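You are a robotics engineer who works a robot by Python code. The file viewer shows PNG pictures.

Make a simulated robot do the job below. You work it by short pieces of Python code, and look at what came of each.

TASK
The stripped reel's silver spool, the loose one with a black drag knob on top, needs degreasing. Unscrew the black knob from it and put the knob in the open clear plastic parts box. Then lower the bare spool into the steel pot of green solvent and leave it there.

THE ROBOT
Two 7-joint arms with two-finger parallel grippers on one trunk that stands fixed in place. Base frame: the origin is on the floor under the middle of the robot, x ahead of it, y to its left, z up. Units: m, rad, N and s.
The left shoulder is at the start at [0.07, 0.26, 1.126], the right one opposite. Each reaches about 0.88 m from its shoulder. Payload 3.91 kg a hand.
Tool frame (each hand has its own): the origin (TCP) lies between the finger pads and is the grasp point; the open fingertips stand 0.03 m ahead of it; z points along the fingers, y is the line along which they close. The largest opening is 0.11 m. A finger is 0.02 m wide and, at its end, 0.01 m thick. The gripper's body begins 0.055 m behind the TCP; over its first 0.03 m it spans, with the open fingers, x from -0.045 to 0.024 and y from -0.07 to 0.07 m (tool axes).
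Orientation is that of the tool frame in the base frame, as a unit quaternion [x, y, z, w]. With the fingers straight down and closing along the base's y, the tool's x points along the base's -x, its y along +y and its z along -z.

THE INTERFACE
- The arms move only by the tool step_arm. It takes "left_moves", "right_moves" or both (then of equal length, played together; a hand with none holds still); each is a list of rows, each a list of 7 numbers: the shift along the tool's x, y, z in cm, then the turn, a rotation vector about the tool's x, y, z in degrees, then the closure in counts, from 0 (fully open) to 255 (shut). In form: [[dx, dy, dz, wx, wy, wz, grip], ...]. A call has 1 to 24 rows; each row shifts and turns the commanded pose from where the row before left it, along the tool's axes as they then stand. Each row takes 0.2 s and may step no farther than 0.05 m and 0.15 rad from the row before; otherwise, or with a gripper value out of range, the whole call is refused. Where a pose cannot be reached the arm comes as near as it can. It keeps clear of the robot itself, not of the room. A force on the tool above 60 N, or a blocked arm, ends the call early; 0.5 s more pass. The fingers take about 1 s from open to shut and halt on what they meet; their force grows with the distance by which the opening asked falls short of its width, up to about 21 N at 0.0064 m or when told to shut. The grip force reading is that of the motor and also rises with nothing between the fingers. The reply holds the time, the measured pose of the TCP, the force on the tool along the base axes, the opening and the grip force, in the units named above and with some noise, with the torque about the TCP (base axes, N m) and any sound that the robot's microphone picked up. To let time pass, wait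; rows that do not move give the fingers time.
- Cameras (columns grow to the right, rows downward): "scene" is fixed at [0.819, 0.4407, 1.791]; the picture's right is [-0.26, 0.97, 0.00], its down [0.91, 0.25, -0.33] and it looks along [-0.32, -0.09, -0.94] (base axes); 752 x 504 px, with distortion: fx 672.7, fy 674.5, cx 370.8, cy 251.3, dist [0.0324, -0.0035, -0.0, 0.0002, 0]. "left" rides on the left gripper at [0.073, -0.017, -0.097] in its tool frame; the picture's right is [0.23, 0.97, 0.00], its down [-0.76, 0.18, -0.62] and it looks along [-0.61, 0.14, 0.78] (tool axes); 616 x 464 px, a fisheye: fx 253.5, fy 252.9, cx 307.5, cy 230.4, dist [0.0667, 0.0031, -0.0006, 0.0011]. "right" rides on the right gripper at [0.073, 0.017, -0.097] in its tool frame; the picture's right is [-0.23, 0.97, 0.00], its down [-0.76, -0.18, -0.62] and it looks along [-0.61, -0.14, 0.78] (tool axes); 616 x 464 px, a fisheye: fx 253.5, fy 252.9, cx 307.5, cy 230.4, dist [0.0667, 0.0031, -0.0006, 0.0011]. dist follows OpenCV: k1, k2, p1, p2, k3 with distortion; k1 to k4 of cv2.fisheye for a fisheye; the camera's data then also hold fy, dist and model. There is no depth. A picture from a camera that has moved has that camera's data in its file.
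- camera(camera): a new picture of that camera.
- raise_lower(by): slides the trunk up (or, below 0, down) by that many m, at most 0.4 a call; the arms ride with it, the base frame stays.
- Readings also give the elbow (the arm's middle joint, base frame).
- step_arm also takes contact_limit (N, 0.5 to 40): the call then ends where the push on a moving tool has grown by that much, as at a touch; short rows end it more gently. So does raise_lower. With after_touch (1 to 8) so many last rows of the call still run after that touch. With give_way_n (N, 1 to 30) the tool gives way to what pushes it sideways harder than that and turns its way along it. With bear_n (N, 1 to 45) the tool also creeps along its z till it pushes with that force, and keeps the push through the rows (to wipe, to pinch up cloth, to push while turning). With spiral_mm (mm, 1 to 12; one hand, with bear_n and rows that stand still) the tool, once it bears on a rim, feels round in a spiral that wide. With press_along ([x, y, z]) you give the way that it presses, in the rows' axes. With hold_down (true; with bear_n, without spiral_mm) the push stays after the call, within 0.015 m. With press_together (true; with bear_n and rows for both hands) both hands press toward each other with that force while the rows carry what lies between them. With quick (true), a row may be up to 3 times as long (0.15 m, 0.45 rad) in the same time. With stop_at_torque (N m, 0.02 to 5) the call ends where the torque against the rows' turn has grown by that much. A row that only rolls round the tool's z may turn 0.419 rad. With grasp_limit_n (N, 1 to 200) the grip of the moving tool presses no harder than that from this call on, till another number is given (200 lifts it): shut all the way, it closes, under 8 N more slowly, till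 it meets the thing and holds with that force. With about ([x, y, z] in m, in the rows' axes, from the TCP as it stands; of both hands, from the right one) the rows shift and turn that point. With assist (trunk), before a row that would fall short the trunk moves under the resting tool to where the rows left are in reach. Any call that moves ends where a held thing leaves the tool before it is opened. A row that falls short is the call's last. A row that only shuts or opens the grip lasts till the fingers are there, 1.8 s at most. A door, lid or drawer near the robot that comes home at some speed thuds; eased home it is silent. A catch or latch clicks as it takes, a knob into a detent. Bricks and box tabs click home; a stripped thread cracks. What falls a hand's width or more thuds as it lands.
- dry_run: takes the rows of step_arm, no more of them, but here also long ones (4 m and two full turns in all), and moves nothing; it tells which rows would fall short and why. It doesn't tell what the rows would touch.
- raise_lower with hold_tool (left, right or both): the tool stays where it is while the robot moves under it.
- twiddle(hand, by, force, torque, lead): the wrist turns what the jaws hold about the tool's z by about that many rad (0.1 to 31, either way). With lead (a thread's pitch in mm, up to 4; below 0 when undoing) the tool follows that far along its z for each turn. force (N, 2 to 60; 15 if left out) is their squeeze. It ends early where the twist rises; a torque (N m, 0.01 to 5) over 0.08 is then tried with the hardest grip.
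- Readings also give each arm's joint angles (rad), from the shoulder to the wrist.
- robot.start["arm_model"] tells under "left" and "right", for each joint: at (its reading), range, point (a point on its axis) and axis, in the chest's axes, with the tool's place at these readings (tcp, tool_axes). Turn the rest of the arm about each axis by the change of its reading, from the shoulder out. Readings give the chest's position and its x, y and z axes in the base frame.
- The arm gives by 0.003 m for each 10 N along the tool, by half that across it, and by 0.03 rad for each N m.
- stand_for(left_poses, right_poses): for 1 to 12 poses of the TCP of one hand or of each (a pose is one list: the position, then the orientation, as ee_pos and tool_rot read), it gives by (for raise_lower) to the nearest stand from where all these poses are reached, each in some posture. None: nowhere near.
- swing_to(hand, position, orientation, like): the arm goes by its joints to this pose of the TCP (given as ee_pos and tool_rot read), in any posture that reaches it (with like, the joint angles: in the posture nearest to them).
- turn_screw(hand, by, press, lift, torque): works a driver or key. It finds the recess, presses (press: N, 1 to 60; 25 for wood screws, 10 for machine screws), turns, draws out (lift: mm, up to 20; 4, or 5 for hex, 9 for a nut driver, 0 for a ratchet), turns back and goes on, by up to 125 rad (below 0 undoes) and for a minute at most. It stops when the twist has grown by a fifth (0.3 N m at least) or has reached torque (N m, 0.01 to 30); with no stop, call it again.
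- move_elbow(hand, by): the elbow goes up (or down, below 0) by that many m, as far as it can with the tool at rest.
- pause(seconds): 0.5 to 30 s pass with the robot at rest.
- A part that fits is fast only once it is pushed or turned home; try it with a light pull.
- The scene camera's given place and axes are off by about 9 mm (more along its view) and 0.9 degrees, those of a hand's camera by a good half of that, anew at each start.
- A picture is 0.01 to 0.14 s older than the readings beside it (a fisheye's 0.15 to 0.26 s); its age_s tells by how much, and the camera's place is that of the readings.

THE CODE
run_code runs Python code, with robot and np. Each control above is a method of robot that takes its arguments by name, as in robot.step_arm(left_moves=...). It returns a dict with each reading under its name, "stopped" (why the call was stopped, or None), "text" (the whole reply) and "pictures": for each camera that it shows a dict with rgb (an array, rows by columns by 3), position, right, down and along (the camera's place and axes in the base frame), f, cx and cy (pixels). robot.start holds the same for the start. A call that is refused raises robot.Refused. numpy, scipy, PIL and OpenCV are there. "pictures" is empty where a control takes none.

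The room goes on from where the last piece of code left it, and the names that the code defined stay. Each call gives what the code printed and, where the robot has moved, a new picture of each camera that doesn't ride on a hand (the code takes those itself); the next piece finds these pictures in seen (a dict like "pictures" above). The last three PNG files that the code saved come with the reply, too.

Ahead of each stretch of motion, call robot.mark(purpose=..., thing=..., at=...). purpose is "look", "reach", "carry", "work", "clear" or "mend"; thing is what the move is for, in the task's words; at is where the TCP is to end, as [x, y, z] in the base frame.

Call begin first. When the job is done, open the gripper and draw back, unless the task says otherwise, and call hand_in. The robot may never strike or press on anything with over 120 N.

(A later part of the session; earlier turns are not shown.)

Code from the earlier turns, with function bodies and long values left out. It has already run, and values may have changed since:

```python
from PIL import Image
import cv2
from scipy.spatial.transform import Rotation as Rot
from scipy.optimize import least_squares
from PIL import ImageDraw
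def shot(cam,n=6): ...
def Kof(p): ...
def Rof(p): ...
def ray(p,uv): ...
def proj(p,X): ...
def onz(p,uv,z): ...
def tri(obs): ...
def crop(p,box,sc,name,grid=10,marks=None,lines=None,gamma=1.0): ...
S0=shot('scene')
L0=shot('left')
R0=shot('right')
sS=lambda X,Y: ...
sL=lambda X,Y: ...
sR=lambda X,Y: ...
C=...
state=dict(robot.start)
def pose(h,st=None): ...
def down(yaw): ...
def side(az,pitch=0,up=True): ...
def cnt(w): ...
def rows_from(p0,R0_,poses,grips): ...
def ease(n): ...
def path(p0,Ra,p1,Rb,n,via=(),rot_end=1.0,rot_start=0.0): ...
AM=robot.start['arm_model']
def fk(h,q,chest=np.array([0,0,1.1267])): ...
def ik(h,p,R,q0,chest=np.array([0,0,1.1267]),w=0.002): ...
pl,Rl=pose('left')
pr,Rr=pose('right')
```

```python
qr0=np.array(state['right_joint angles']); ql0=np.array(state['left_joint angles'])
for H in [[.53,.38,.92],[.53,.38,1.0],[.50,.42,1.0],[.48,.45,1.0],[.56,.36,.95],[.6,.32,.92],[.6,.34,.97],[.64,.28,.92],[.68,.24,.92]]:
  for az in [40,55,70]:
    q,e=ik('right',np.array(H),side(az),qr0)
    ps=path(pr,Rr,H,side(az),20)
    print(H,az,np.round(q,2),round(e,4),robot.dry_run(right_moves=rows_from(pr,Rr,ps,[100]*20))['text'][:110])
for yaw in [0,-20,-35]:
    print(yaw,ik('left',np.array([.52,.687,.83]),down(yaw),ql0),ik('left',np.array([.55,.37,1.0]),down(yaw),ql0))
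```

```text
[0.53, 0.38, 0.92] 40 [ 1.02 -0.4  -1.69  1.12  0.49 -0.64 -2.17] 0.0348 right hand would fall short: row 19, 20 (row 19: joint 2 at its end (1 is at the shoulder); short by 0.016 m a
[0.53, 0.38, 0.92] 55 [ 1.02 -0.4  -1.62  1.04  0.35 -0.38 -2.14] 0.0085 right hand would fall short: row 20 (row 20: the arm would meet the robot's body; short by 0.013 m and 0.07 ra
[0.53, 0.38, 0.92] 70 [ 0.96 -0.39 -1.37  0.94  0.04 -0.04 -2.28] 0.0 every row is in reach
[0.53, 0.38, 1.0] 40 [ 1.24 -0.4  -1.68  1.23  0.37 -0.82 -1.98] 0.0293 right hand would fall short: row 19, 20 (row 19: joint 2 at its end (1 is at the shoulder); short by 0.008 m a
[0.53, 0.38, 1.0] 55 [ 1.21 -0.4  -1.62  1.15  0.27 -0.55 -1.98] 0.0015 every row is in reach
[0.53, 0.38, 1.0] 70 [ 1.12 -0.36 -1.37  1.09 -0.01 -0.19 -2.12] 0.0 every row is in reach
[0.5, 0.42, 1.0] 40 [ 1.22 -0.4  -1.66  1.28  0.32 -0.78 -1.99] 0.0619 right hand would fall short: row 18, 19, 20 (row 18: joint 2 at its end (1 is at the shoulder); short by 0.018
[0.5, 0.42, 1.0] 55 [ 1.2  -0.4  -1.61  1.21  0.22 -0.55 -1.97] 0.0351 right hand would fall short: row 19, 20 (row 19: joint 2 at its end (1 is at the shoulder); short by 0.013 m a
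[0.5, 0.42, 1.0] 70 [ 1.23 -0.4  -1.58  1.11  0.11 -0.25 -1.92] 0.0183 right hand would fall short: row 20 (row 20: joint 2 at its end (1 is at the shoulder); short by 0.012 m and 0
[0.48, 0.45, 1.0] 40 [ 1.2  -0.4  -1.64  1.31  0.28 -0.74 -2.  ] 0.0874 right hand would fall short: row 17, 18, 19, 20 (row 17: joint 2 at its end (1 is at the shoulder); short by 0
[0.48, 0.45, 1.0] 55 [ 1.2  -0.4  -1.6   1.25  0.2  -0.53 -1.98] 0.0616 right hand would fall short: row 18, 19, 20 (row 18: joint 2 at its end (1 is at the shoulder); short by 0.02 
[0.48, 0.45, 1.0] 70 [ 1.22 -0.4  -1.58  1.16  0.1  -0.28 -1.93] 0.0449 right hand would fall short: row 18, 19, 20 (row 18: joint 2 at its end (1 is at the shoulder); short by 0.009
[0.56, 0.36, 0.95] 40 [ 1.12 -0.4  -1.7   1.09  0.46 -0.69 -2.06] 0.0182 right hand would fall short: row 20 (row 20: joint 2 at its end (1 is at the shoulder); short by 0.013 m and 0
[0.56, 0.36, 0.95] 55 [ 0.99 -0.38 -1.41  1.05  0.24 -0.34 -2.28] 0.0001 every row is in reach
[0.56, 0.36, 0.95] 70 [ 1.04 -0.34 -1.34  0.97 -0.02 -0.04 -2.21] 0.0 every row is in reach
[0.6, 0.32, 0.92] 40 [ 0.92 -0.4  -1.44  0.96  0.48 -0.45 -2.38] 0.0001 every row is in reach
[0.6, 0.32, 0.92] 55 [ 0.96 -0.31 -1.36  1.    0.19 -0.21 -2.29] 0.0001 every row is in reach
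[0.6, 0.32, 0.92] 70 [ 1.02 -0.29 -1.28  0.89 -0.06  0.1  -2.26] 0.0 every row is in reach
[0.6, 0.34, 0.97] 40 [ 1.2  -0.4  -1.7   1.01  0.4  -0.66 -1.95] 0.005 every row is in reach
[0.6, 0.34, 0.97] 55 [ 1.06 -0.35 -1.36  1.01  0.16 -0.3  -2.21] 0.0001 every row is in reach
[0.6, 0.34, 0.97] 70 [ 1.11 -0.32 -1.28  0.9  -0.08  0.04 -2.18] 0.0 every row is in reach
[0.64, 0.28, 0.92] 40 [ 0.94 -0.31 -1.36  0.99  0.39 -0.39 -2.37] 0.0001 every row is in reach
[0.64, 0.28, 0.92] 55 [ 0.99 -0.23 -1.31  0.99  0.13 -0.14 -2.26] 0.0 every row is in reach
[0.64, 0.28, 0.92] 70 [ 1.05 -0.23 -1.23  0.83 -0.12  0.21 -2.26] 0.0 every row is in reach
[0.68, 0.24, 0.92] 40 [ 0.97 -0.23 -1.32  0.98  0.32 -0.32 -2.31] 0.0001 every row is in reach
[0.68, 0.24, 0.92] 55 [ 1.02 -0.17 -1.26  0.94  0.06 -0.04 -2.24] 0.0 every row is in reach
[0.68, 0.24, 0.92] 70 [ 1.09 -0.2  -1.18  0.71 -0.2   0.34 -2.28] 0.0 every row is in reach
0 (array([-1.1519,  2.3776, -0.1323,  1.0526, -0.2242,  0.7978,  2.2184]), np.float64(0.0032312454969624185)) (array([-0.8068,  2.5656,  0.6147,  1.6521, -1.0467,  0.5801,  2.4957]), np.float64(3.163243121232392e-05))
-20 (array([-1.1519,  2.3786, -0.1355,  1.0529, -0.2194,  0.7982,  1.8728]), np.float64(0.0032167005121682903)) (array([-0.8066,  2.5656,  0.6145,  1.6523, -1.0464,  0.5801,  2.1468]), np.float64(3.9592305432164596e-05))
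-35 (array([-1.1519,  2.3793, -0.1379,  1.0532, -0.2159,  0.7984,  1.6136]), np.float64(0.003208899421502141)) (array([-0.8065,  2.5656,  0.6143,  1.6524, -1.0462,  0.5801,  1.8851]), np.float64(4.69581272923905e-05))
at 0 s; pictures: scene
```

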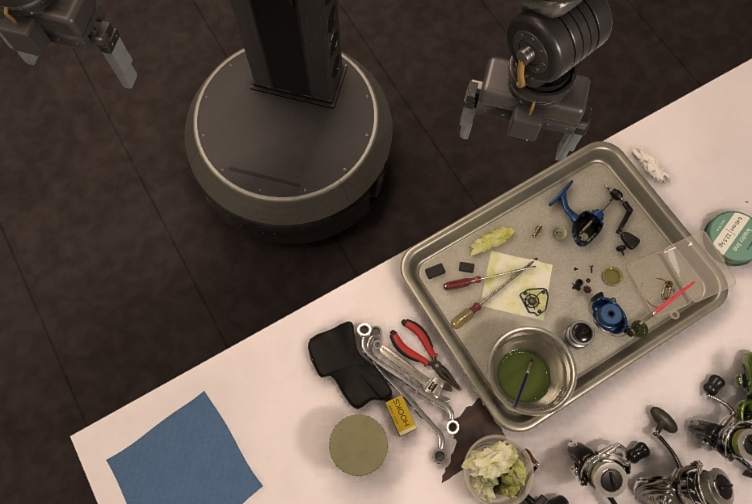

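```python
def show(r):
    global state
    state=dict(r); print(r['text'])
robot.mark(purpose='reach',thing='silver spool with black drag knob',at=[.52,.687,.826])
ps=path(pl,Rl,[.52,.687,.895],down(-30),12,via=[[.52,.687,1.0]])
rows=rows_from(pl,Rl,ps,list(np.linspace(0,cnt(.056),13)[1:]))
show(robot.step_arm(left_moves=rows))
L1=shot('left'); S1=shot('scene')
crop(L1,(0,0,616,464),2,'l.png',grid=50)
u,v=proj(L1,[.52,.687,.79]).astype(int)
crop(L1,(u-55,v-55,u+55,v+55),11,'r.png',grid=10,gamma=.7)
```

```text
time: 3.0
left_ee_pos: [0.5197, 0.6883, 0.8942]
left_tool_rot: [0.261, 0.965, 0.001, -0.003]
left_force: [-0.5, -0.7, -1.1]
left_wrist_torque: [0.0, 0.05, -0.01]
left_opening: 0.0563
left_grasp_force: 0.0
left_joint angles: [-1.051, 2.334, 0.093, 0.986, -0.723, 0.84, 1.335]
left_elbow: [0.314, 0.5323, 1.2315]
right_ee_pos: [0.4579, 0.004, 1.1362]
right_tool_rot: [0.0, 1.0, 0.0, 0.0]
right_force: [-0.1, -0.2, 0.3]
right_wrist_torque: [-0.01, -0.01, -0.01]
right_opening: 0.1102
right_grasp_force: 0.0
right_joint angles: [2.524, -0.052, -2.053, 1.602, -0.981, 0.935, -3.009]
right_elbow: [0.3005, -0.2129, 1.4244]
left joints allow a turn about the tool's z of: [5.411, -1.92]
trunk travel left (down, up): [-0.636, 0.304]
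chest position: [-0.0004, 0.0006, 1.1267]
chest axes: [[1.0, 0.0, -0.0001], [0.0, 1.0, -0.0002], [0.0001, 0.0002, 1.0]]
at 3 s; pictures: scene, l.png, r.png
```

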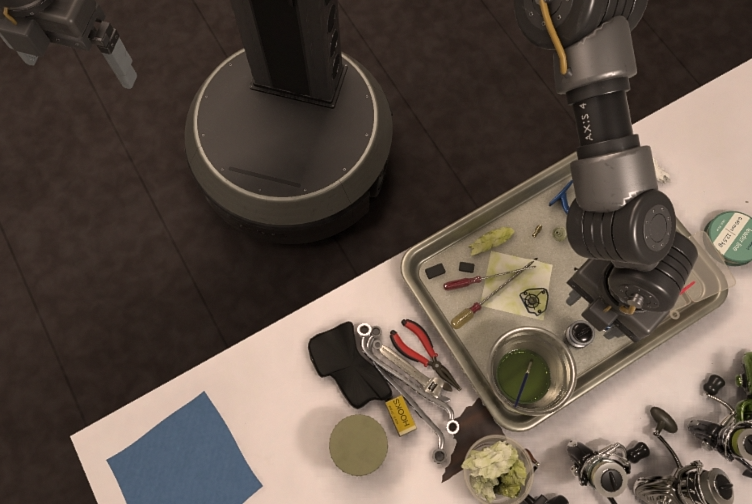

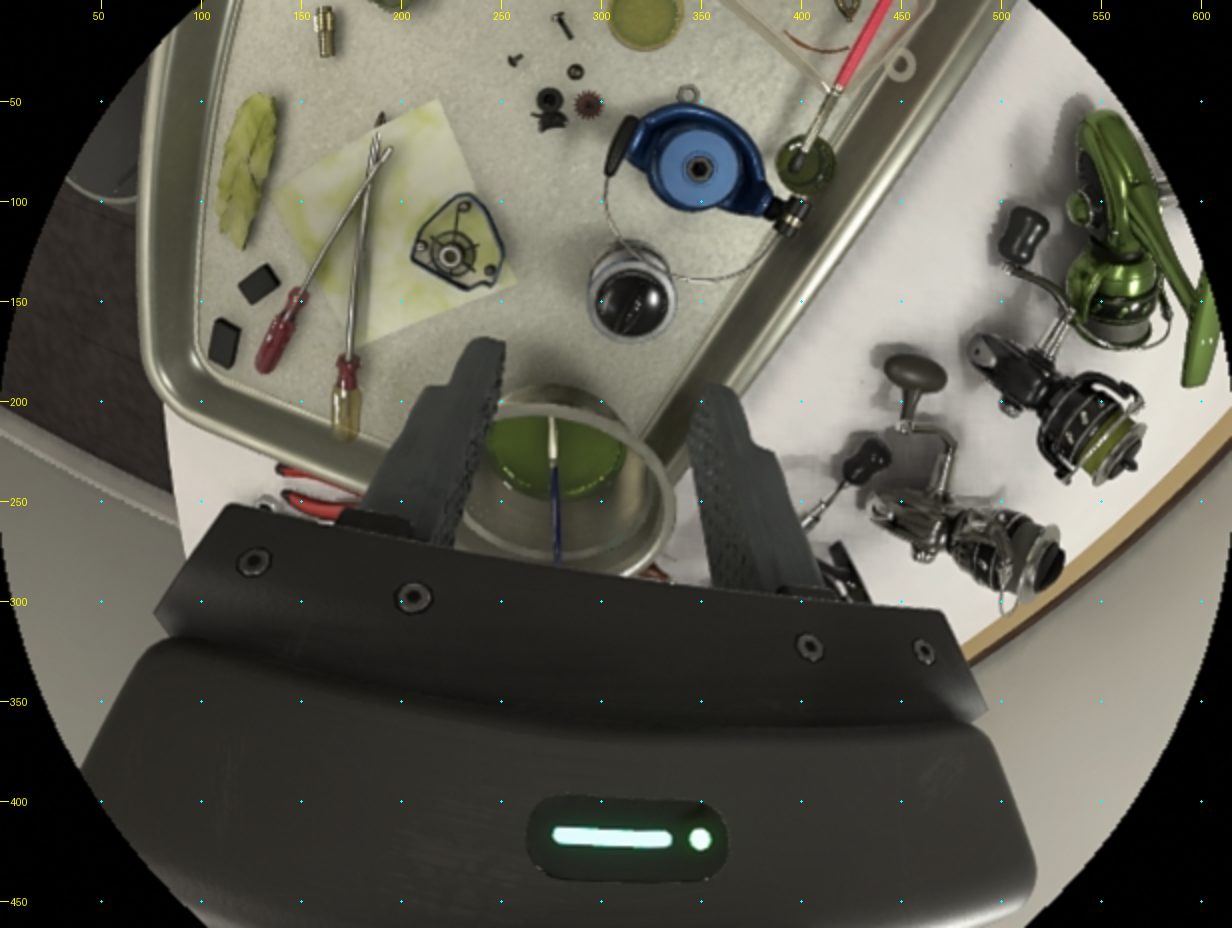

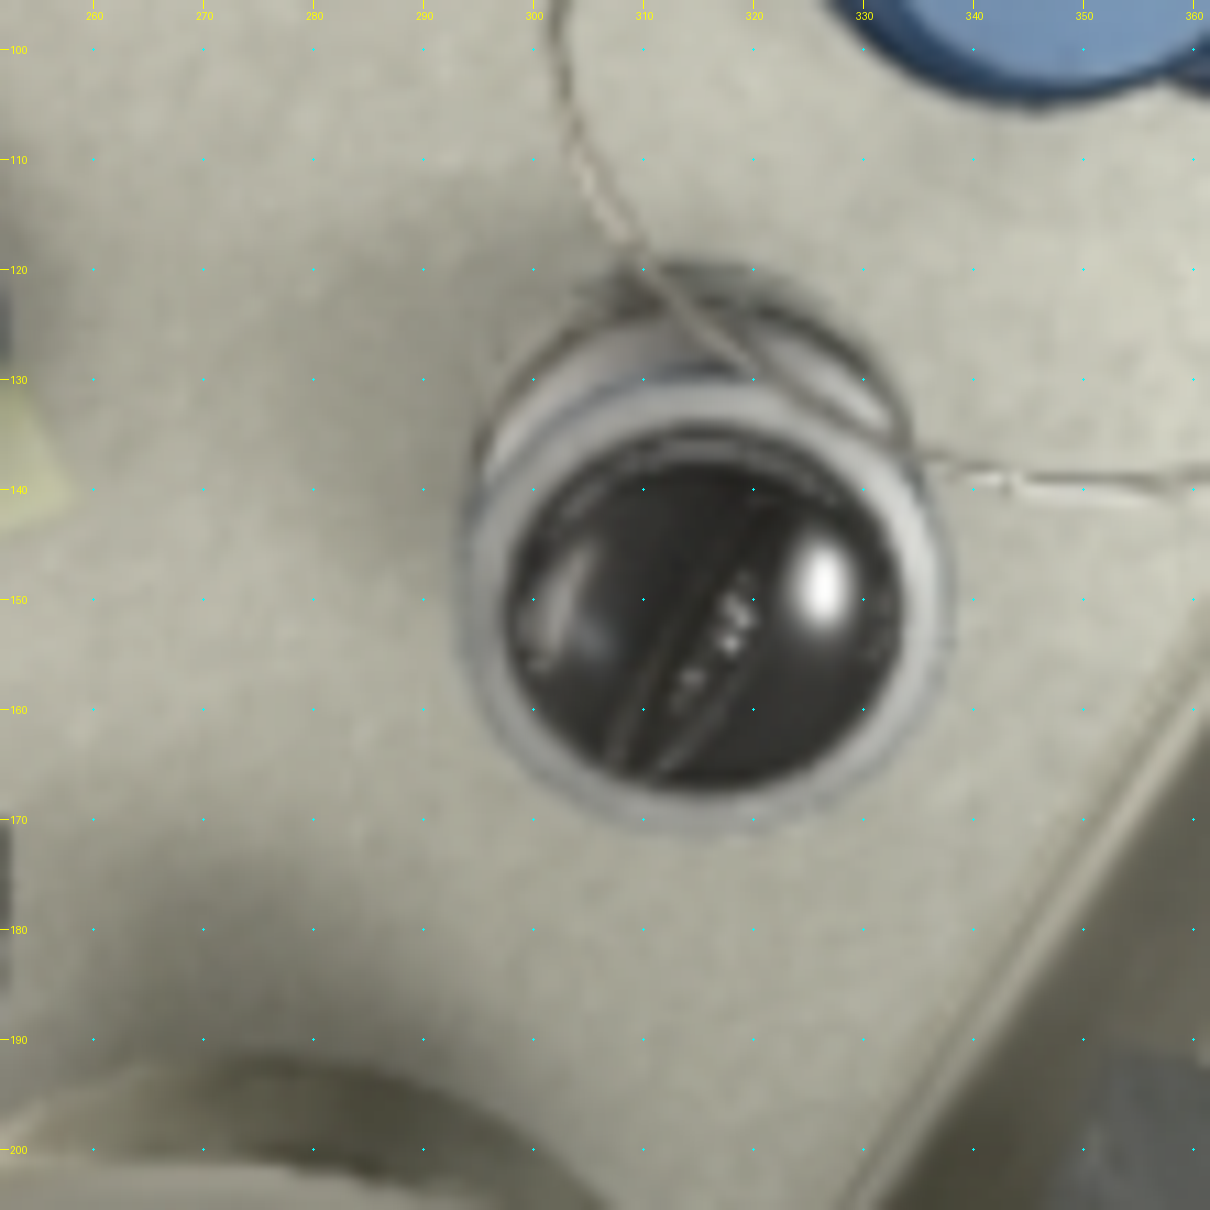

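```python
L1=shot('left',16)
crop(L1,(90,0,330,240),5,'a.png',grid=20,gamma=.8)
crop(L1,(260,0,480,220),6,'l.png',grid=20,gamma=.8)
crop(L1,(285,112,347,178),18,'r.png',grid=5,gamma=.45)
```

```text
at 3 s; pictures: a.png, l.png, r.png
```

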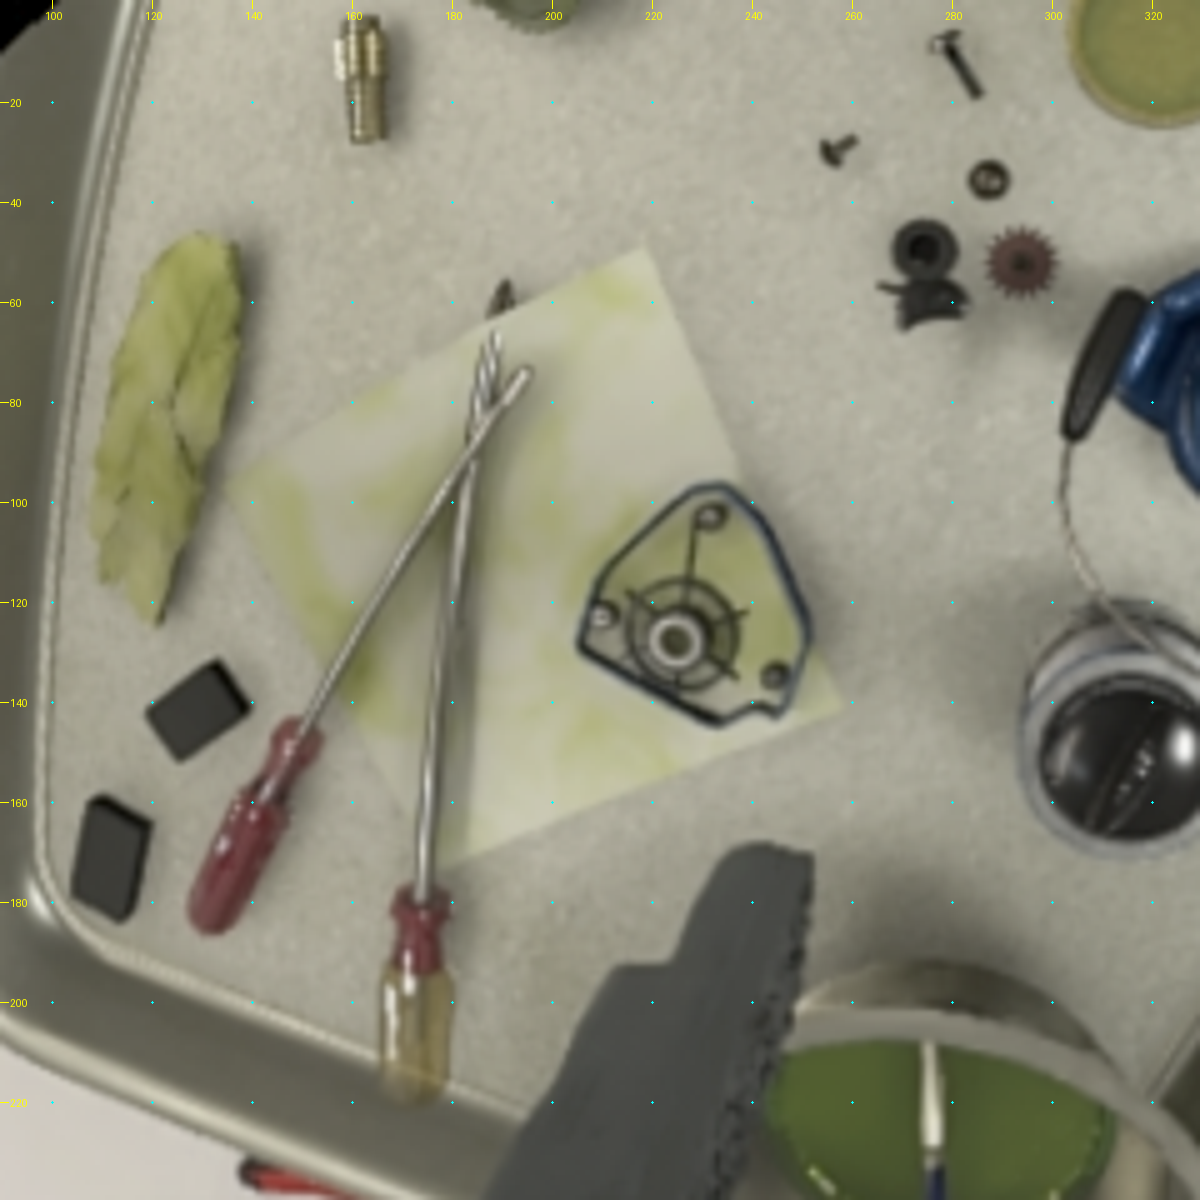

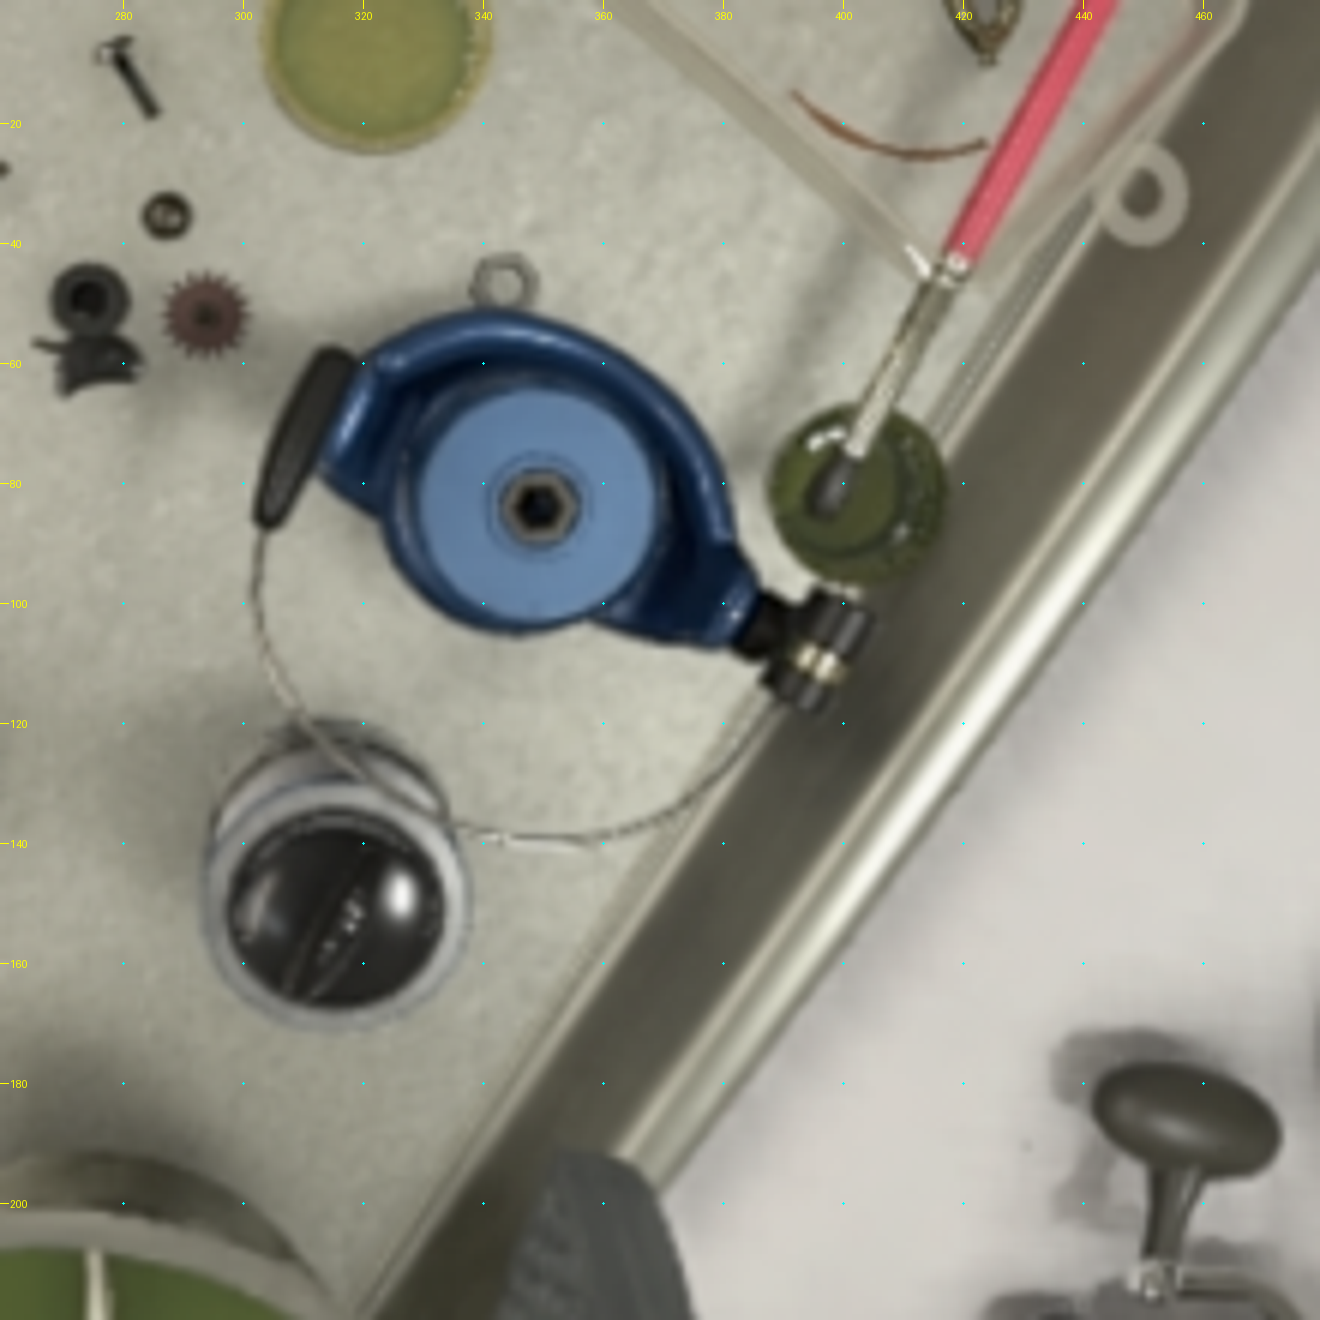

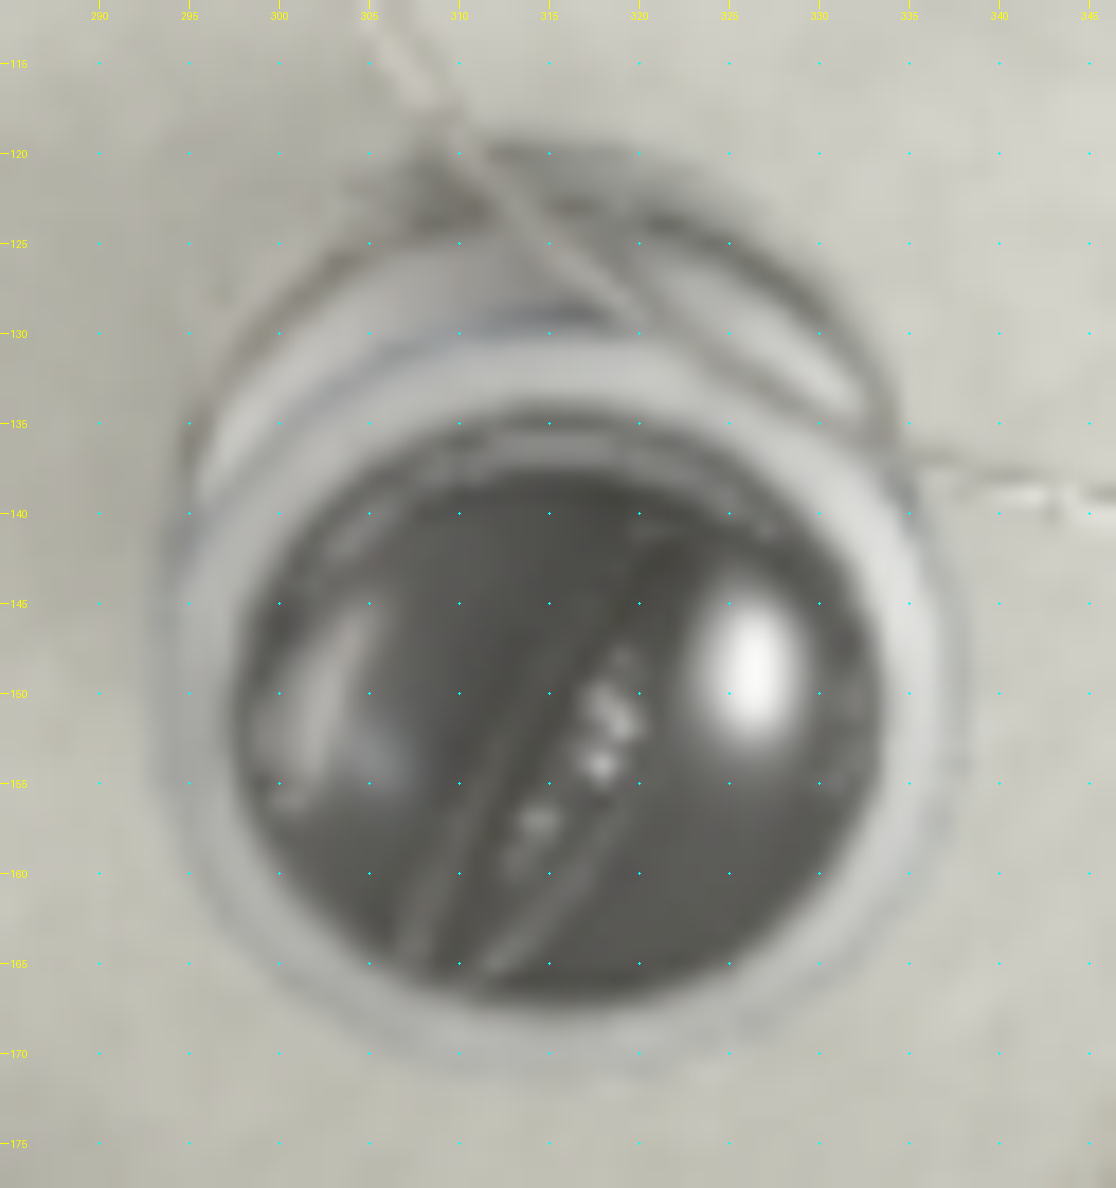

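```python
ST0=dict(robot.start); ST1=dict(state)
NOM={'left':dict(p=np.array([0.073,-0.017,-0.097])),'right':dict(p=np.array([0.073,0.017,-0.097]))}
for h,P,st in [('left',L0,ST0),('left',L1,ST1),('right',R0,ST0)]:
    p,R=pose(h,st); print(h,R.inv().apply(P['position']-p),(R.inv().as_matrix()@Rof(P)).T)
def fingerlines(P,p,R,w):
    ls=[]
    for s in(-1,1):
        ls.append(proj(P,p+R.apply([[.01,s*w/2,-.02],[.01,s*w/2,0],[.01,s*w/2,.03],[-.01,s*w/2,.03],[-.01,s*w/2,0],[-.01,s*w/2,-.02]])))
        ls.append(proj(P,p+R.apply([[.01,s*w/2,.03],[.01,s*(w/2+.01),.03],[-.01,s*(w/2+.01),.03],[-.01,s*w/2,.03]])))
    return ls
crop(L1,(190,150,420,300),6,'a.png',gamma=.5,lines=fingerlines(L1,*pose('left',ST1),.0563))
crop(L0,(140,140,460,310),4,'l.png',gamma=.5,lines=fingerlines(L0,*pose('left',ST0),.11))
crop(R0,(150,140,470,310),4,'r.png',gamma=.5,lines=fingerlines(R0,*pose('right',ST0),.11))
```

```text
left [ 0.0715 -0.0167 -0.0962] [[ 0.2262  0.9741  0.0005]
 [-0.7619  0.1773 -0.623 ]
 [-0.607   0.1405  0.7822]]
left [ 0.0729 -0.0184 -0.0975] [[ 0.2291  0.9734  0.0004]
 [-0.7608  0.1793 -0.6238]
 [-0.6072  0.1426  0.7816]]
right [ 0.0742  0.0162 -0.0985] [[-0.2263  0.9741  0.0003]
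 [-0.7616 -0.1768 -0.6234]
 [-0.6072 -0.1413  0.7819]]
at 3 s; pictures: a.png, l.png, r.png
```

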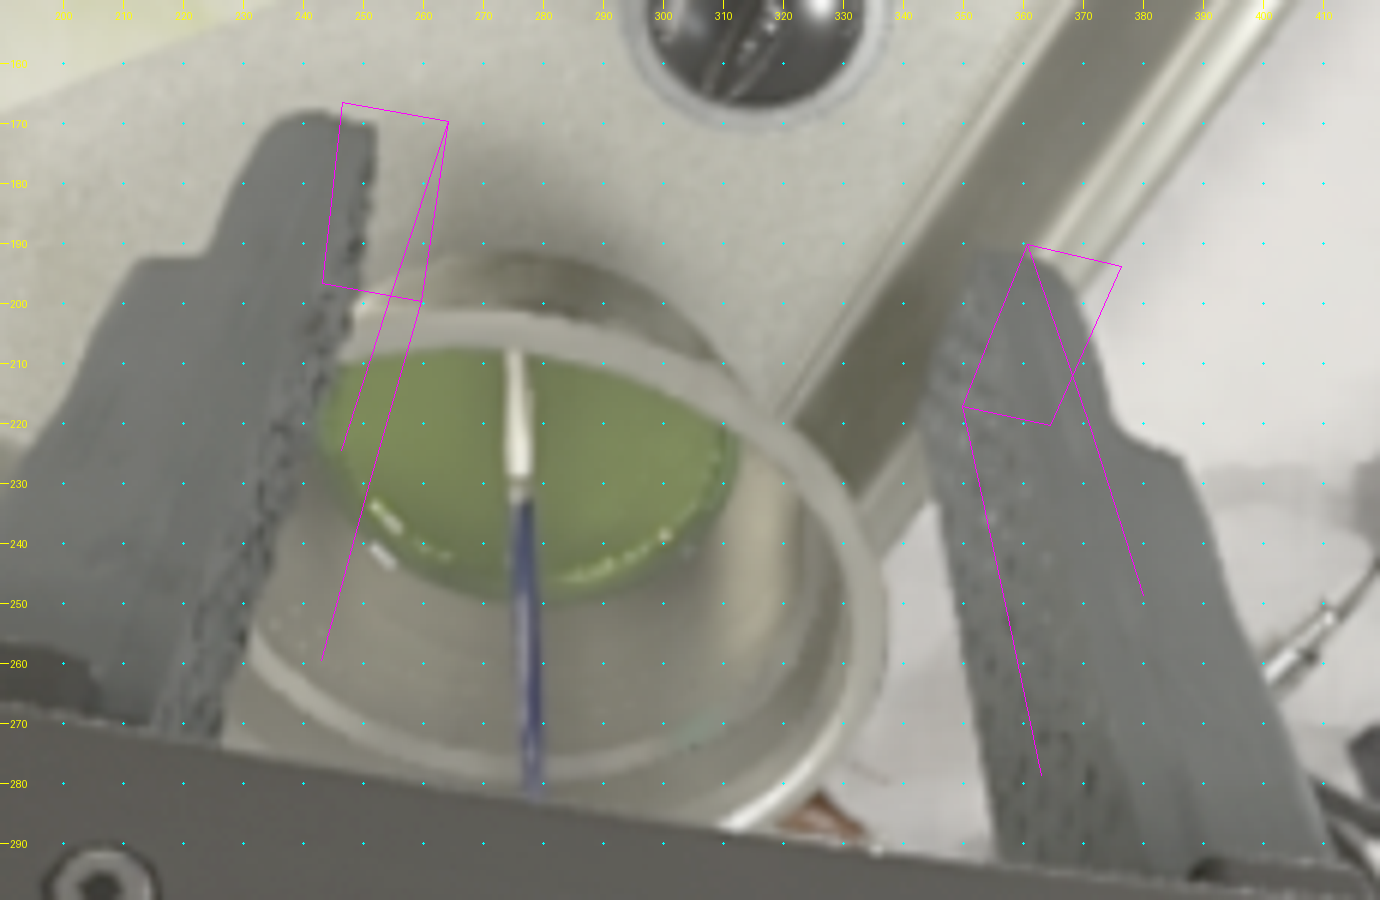

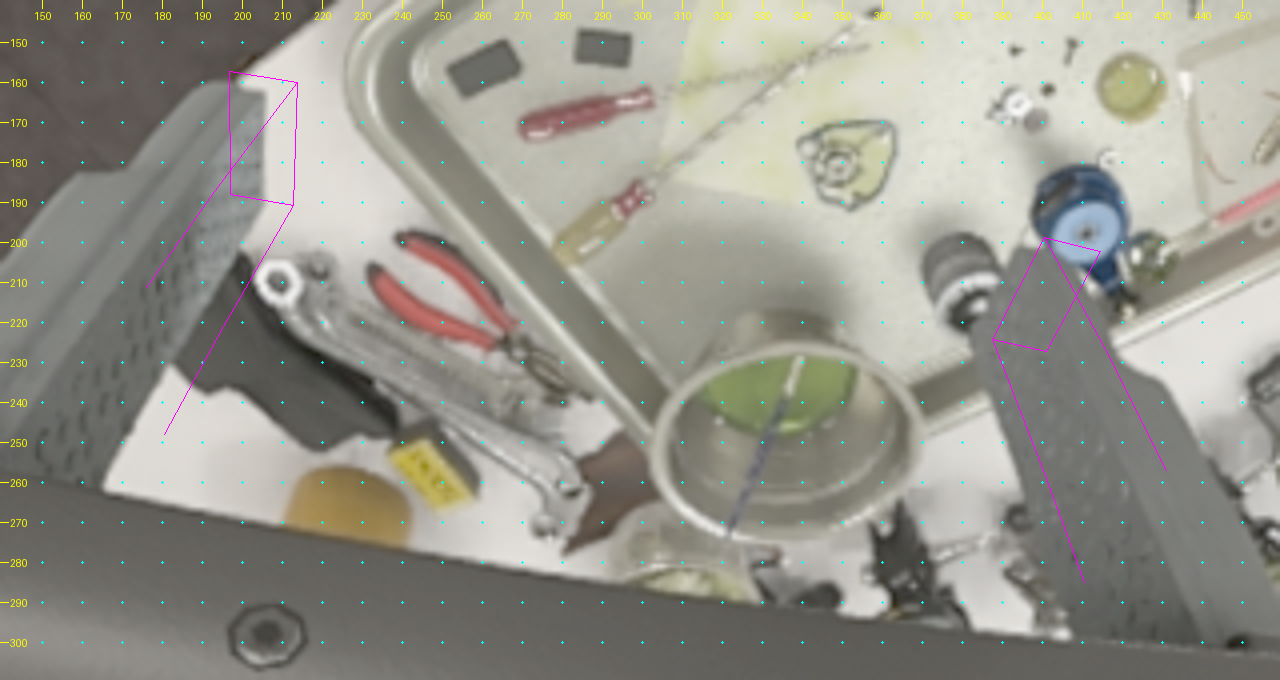

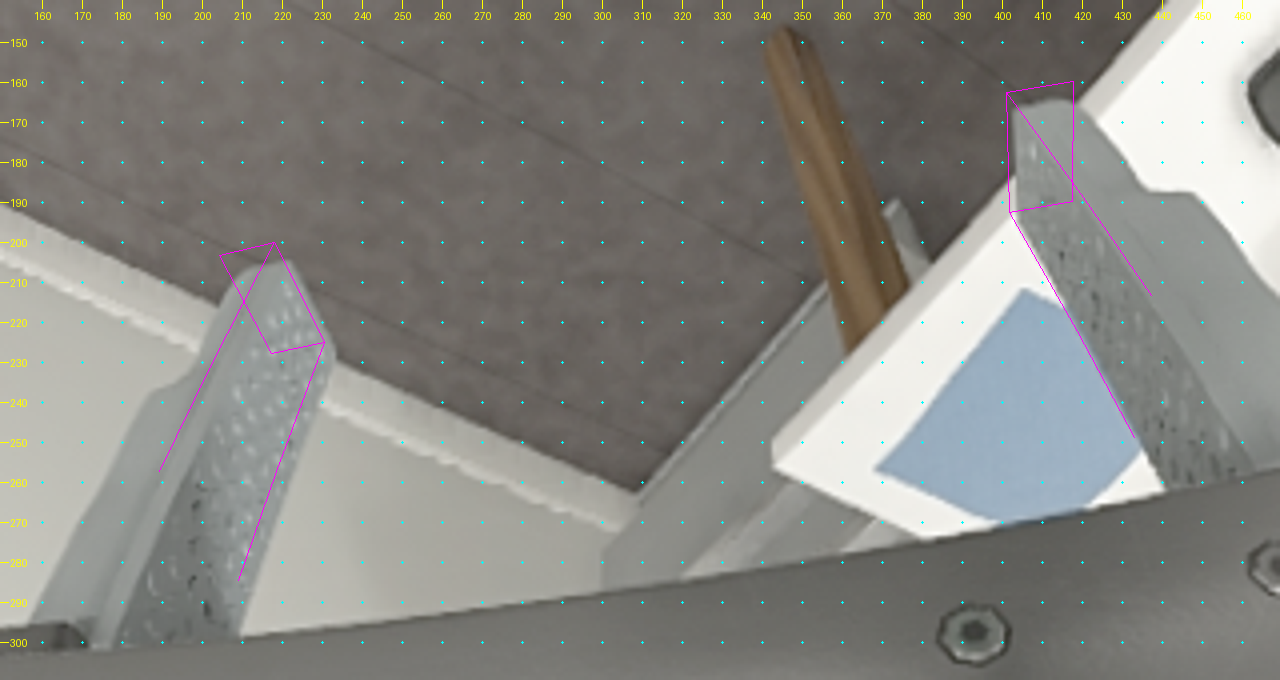

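```python
def orth(M):
    u,_,vt=np.linalg.svd(M); return u@vt
NOM['left']['R']=orth(np.array([[.2268,.9739,0],[-.7616,.1773,-.6233],[-.6071,.1413,.782]]).T)
NOM['right']['R']=orth(np.array([[-.2268,.9739,0],[-.7616,-.1773,-.6233],[-.6071,-.1413,.782]]).T)
for P,c in[(S0,'scene'),(S1,'scene'),(L0,'left'),(L1,'left'),(R0,'right')]: P['cam']=c
_shot=shot
def shot(cam,n=8):
    p=_shot(cam,n); p['cam']=cam; return p
def toolpose(P):
    n=NOM[P['cam']]; R=Rof(P)@n['R'].T; return P['position']-R@n['p'],Rot.from_matrix(R)
print([robot.camera(camera='left')['pictures']['left']['position'] for _ in range(4)])
def corr(P,off,ex=None):
    Q=dict(P); R=Rof(P); pos=P['position']+R@off[:3]; R=R@Rot.from_rotvec(off[3:]).as_matrix()
    if ex is not None: pos=pos+ex[:3]; R=Rot.from_rotvec(ex[3:]).as_matrix()@R
    Q['position']=pos; Q['right'],Q['down'],Q['along']=R.T; return Q
def toolcam(h,P):
    Q=dict(P); Q['position']=NOM[h]['p']; Q['right'],Q['down'],Q['along']=NOM[h]['R'].T; return Q
cc=lambda x0,y0,sc:(lambda X,Y:(x0+X/sc-.5,y0+Y/sc-.5))
a=cc(90,0,5); b=cc(260,0,6); f=cc(0,0,2)
PICS={'S0':S0,'L0':L0,'R0':R0,'L1':L1}
nm=lambda P:[k for k,v in PICS.items() if v is P][0]
OBS={k:[(nm(P),uv) for P,uv in o] for k,o in C.items() if k not in('knob','potrim')}
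for k,uv in dict(blk1=a(111,860),blk2=a(197,711),brass=a(364,80),scr1=a(837,150),nut=a(988,180),scr2=a(958,64),gear=a(1021,263),rotor=b(538,507),plate=a(676,642),redbase=b(960,255),ring=b(1142,194),paper=a(222,484)).items(): OBS[k].append(('L1',uv))
OBS['paper2']=[('S0',sS(611,539)),('L1',a(645,245))]
OBS['paper3']=[('S0',sS(574,761)),('L1',a(845,710))]
OBS['ph1']=[('S0',sS(573,648)),('L1',a(710,516))]
OBS['ph2']=[('S0',sS(558,725)),('L1',a(774,676))]
OBS['ph3']=[('S0',sS(501,652)),('L1',a(603,615))]
OBS['hexnut']=[('S0',sS(854,680)),('L0',sL(789,679)),('L1',b(505,284))]
OBS['tipscrew']=[('S0',sS(543,516)),('L0',sL(553,533)),('L1',a(502,299))]
OBS['hknob']=[('S0',sS(1257,1020)),('L0',sL(952,899)),('L1',f(1024,236))]
g1=cc(190,150,6); g0=cc(140,140,4); gr=cc(150,140,4)
TIPS=[('left',.0563,[g1(377,126),g1(354,315),g1(975,251),g1(918,420)]),('left',.11,[g0(266,90),g0(264,216),g0(1016,246),g0(972,350)]),('right',.11,[gr(289,259),gr(336,354),gr(1012,106),gr(1016,218)])]
SCR={'left':[f(254,561),f(413,598),f(810,647),f(924,651)],'right':[f(316,646),f(422,642),f(787,597),f(941,564)]}
FLAT=['paper','paper2','paper3']
def BA():
    global OFF,EX,PT
    keys=list(OBS); hp=[k for k in PICS if PICS[k]['cam']!='scene']
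    X0=np.array([tri([(PICS[n],uv) for n,uv in OBS[k]])[0] for k in keys])
    def un(x):
        off=dict(zip(['scene','left','right'],x[:18].reshape(3,6))); g=x[18:26]
        ex=dict(zip(hp,x[26:26+6*len(hp)].reshape(-1,6))); return off,g,ex,dict(zip(keys,x[26+6*len(hp):].reshape(-1,3)))
    def res(x,v=False):
        off,g,ex,X=un(x); r=[]
        for n,P in PICS.items():
            o=[(X[k],uv) for k in keys for m,uv in OBS[k] if m==n]
            if not o: continue
            e=proj(corr(P,off[P['cam']],ex.get(n)),np.array([q[0] for q in o]))-np.array([q[1] for q in o]); r.append(e.ravel()/.4)
            if v: print(n,'rms',np.sqrt((e**2).mean()))
        for h,w,uv in TIPS:
            Q=corr(toolcam(h,L0),off[h]); y=w/2+g[2]
            e=proj(Q,np.array([[g[0],-y,g[1]],[-g[0],-y,g[1]],[g[0],y,g[1]],[-g[0],y,g[1]]]))-np.array(uv); r.append(e.ravel()/1.)
            if v: print(h,w,e.ravel().round(1))
        for h,uv in SCR.items():
            Q=corr(toolcam(h,L0),off[h]); e=proj(Q,np.array([[g[3],-g[5],g[4]],[g[3],-g[6],g[7]],[g[3],g[6],g[7]],[g[3],g[5],g[4]]]))-np.array(uv); r.append(e.ravel()/1.)
            if v: print(h,'scr',e.ravel().round(1))
        r.append((g[:3]-[.01,.03,0])/[.001,.0006,.0005])
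        r.append(off['scene']/np.r_[.006,.006,.009,[.01]*3])
        for h in('left','right'): r.append(off[h]/np.r_[[.004]*3,[.006]*3])
        for n in hp: r.append(ex[n]/np.r_[[.0005]*3,[.0015]*3])
        z=np.array([X[k][2] for k in FLAT]); r.append((z-z.mean())/.0005)
        return np.concatenate(r)
    x0=np.r_[np.zeros(18),[.01,.03,0,.024,-.06,.06,.03,-.06],np.zeros(6*len(hp)),X0.ravel()]
    s=least_squares(res,x0,loss='soft_l1',x_scale=.001,max_nfev=40); res(s.x,True)
    OFF,g,EX,PT=un(s.x); print(OFF,g,EX)
BA()
for k,v in PT.items(): print(k,v)
def cp(n): return corr(PICS[n],OFF[PICS[n]['cam']],EX.get(n)) if isinstance(n,str) else corr(n,OFF[n['cam']])
```

```text
[array([0.448 , 0.7088, 0.9922]), array([0.448 , 0.7088, 0.9922]), array([0.448 , 0.7088, 0.9922]), array([0.448 , 0.7088, 0.9922])]
S0 rms 0.10850518672411487
L0 rms 0.1830199346097809
R0 rms 0.20082034590617837
L1 rms 0.08787277209008323
left 0.0563 [ 0.7  0.2  0.7 -1.   0.5 -0.2 -0.7 -0.8]
left 0.11 [-0.1  0.4 -0.1 -0.4  0.5 -0.1 -1.4 -0.4]
right 0.11 [-0.6 -0.2  0.2  0.8  0.4  0.5  0.4  2.1]
left scr [-0.1  0.2  0.2  0.  -0.1  0.4 -0.3  0.2]
right scr [-0.2 -0.2 -0.2 -0.2  0.1 -0.1  0.  -0.2]
{'scene': array([ 0.0099,  0.0006,  0.0112, -0.0085,  0.0006, -0.0002]), 'left': array([ 0.0036, -0.0007,  0.0012, -0.0009,  0.0049, -0.001 ]), 'right': array([-0.0011, -0.0016, -0.0039,  0.0021, -0.0095,  0.0017])} [ 0.01    0.03    0.0003  0.0226 -0.0621  0.0464  0.0255 -0.0622] {'L0': array([-0.0001, -0.0001,  0.0002,  0.0005, -0.0006, -0.0001]), 'R0': array([-0.0001,  0.    , -0.0001, -0.0002,  0.0009, -0.    ]), 'L1': array([ 0.0001,  0.    , -0.0001, -0.0004, -0.    ,  0.0005])}
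blk1 [0.4767 0.4646 0.7542]
blk2 [0.4571 0.5118 0.7541]
brass [0.3673 0.6086 0.7551]
scr1 [0.4143 0.6802 0.7534]
nut [0.4275 0.7022 0.7521]
scr2 [0.4076 0.7038 0.7541]
gear [0.4427 0.7031 0.7526]
lid [0.413  0.736  0.7588]
rotor [0.4795 0.7388 0.7756]
plate [0.4856 0.6218 0.7589]
redtip [0.395  0.8552 0.7741]
redbase [0.458  0.8044 0.7702]
ring [0.4528 0.8354 0.7657]
bluetip [0.6616 0.6174 0.8201]
speck [0.2249 0.9316 0.749 ]
pliers [0.6221 0.5017 0.7538]
plierstip [0.6483 0.544  0.7536]
paper [0.4191 0.5446 0.7528]
paper2 [0.4168 0.6436 0.753 ]
paper3 [0.5103 0.6455 0.7531]
ph1 [0.4662 0.6366 0.756 ]
ph2 [0.4986 0.6362 0.7571]
ph3 [0.4757 0.6096 0.7568]
hexnut [0.45   0.7446 0.7548]
tipscrew [0.4148 0.6156 0.7539]
hknob [0.5425 0.9056 0.7603]
at 3 s; pictures: none, as the robot has not moved
```

```python
def circ(c,r,n=120):
    t=np.linspace(0,2*np.pi,n); return np.c_[c[0]+r*np.cos(t),c[1]+r*np.sin(t),np.full(n,c[2])]
def fitcirc(obs,x0):
    def res(x):
        r=[]
        for P,uv in obs:
            X=onz(P,np.array(uv),x[2]); d=np.linalg.norm(X-P['position'],axis=1)
            r.append((np.hypot(X[:,0]-x[0],X[:,1]-x[1])-x[3])/d*P['f'])
        return np.concatenate(r)
    s=least_squares(res,x0,x_scale=.001); return s.x,s.fun.round(1)
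k1=cc(285,112,18); ks=cc(550,300,16); k0=cc(350,175,14)
cS,cL0,cL1,cR0=cp('S0'),cp('L0'),cp('L1'),cp('R0')
fl,e=fitcirc([(cL1,[k1(143,660),k1(972,690),k1(555,1082),k1(560,337)]),(cS,[ks(490,322),ks(718,530),ks(318,510),ks(530,718)]),(cL0,[k0(500,463),k0(330,605),k0(440,698)])],[.52,.69,.78,.02]);print('flange',fl,e)
kn,e=fitcirc([(cL1,[k1(229,720),k1(886,720),k1(555,400),k1(560,1012)]),(cS,[ks(350,500),ks(677,520),ks(495,365),ks(530,686)]),(cL0,[k0(372,615),k0(440,672),k0(490,505)])],[.52,.69,.78,.016]);print('knob',kn,e)
pr_,e=fitcirc([(cS,[sS(515,787),sS(708,985),sS(550,1144),sS(352,950)]),(cL0,[sL(330,975),sL(607,950),sL(480,862),sL(455,1062)]),(cL1,[g1(480,310),g1(887,630),g1(800,430)]),(cR0,[sR(720,765),sR(775,840),sR(865,541),sR(780,595)])],[.6,.62,.82,.066]);print('rim',pr_,e)
lq,e=fitcirc([(cS,[sS(388,975),sS(602,985),sS(490,876),sS(500,1092)]),(cL1,[g1(320,420),g1(738,440),g1(550,600)]),(cL0,[sL(455,953),sL(537,900),sL(382,915)])],[.6,.62,.77,.04]);print('liq',lq,e)
# bail wire
wl=[b(262,530),b(257,610),b(280,680),b(330,750),b(400,805),b(480,835),b(560,840),b(680,810),b(740,760),b(780,705)]
ws=np.array([sS(768,680),sS(757,705),sS(762,735),sS(780,765),sS(800,792),sS(825,810),sS(860,824),sS(890,825),sS(912,818)])
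wsd=np.vstack([np.linspace(p,q,30) for p,q in zip(ws[:-1],ws[1:])])
for uv in wl:
    zs=np.arange(.77,.84,.0005); X=np.array([onz(cL1,uv,z) for z in zs]); d=np.linalg.norm(proj(cS,X)[:,None]-wsd[None],axis=2).min(1); i=d.argmin(); print('wire',X[i],d[i].round(2),np.hypot(*(X[i,:2]-fl[:2])).round(4))
mod=[circ(fl[:3],fl[3]),circ([*fl[:2],.752],fl[3]+.001),circ(kn[:3],kn[3])]
crop(cS,(550,300,620,365),16,'a.png',grid=5,gamma=.6,lines=[proj(cS,m) for m in mod])
crop(cL0,(350,175,430,245),14,'l.png',grid=5,gamma=.6,lines=[proj(cL0,m) for m in mod])
crop(cL1,(285,112,347,178),18,'r.png',grid=5,gamma=.6,lines=[proj(cL1,m) for m in mod])
```

```text
flange [0.5238 0.6975 0.7885 0.0188] [ 0.5  0.6  0.  -0.8  0.   0.1 -0.5 -0.2  0.5  0.2 -0.7]
knob [0.5238 0.6978 0.7886 0.015 ] [ 0.4  0.1  0.2  0.2  0.2 -0.  -0.1  0.3 -0.6 -0.9 -0.8]
rim [0.6041 0.6312 0.8151 0.0633] [-0.3  0.1  0.3 -0.3  0.6  0.5  0.4 -0.1  0.2 -0.9  0.3 -0.3  0.9 -0.7 -0.7]
liq [0.6039 0.6308 0.7604 0.04  ] [-0.   0.1  0.2  0.1 -0.3 -0.1  0.4 -0.7  0.1  0.2]
wire [0.471  0.7033 0.791 ] 0.13 0.0532
wire [0.4793 0.7001 0.7985] 0.04 0.0446
wire [0.4886 0.7002 0.7985] 0.05 0.0354
wire [0.4983 0.7037 0.801 ] 0.12 0.0263
wire [0.5071 0.7103 0.803 ] 0.14 0.021
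wire [0.5142 0.719  0.8015] 0.1 0.0236
wire [0.5179 0.7289 0.8005] 0.16 0.032
wire [0.5185 0.7453 0.7985] 0.05 0.0481
wire [0.5149 0.7551 0.795 ] 0.06 0.0582
wire [0.5098 0.7624 0.7915] 0.09 0.0664
at 3 s; pictures: a.png, l.png, r.png
```

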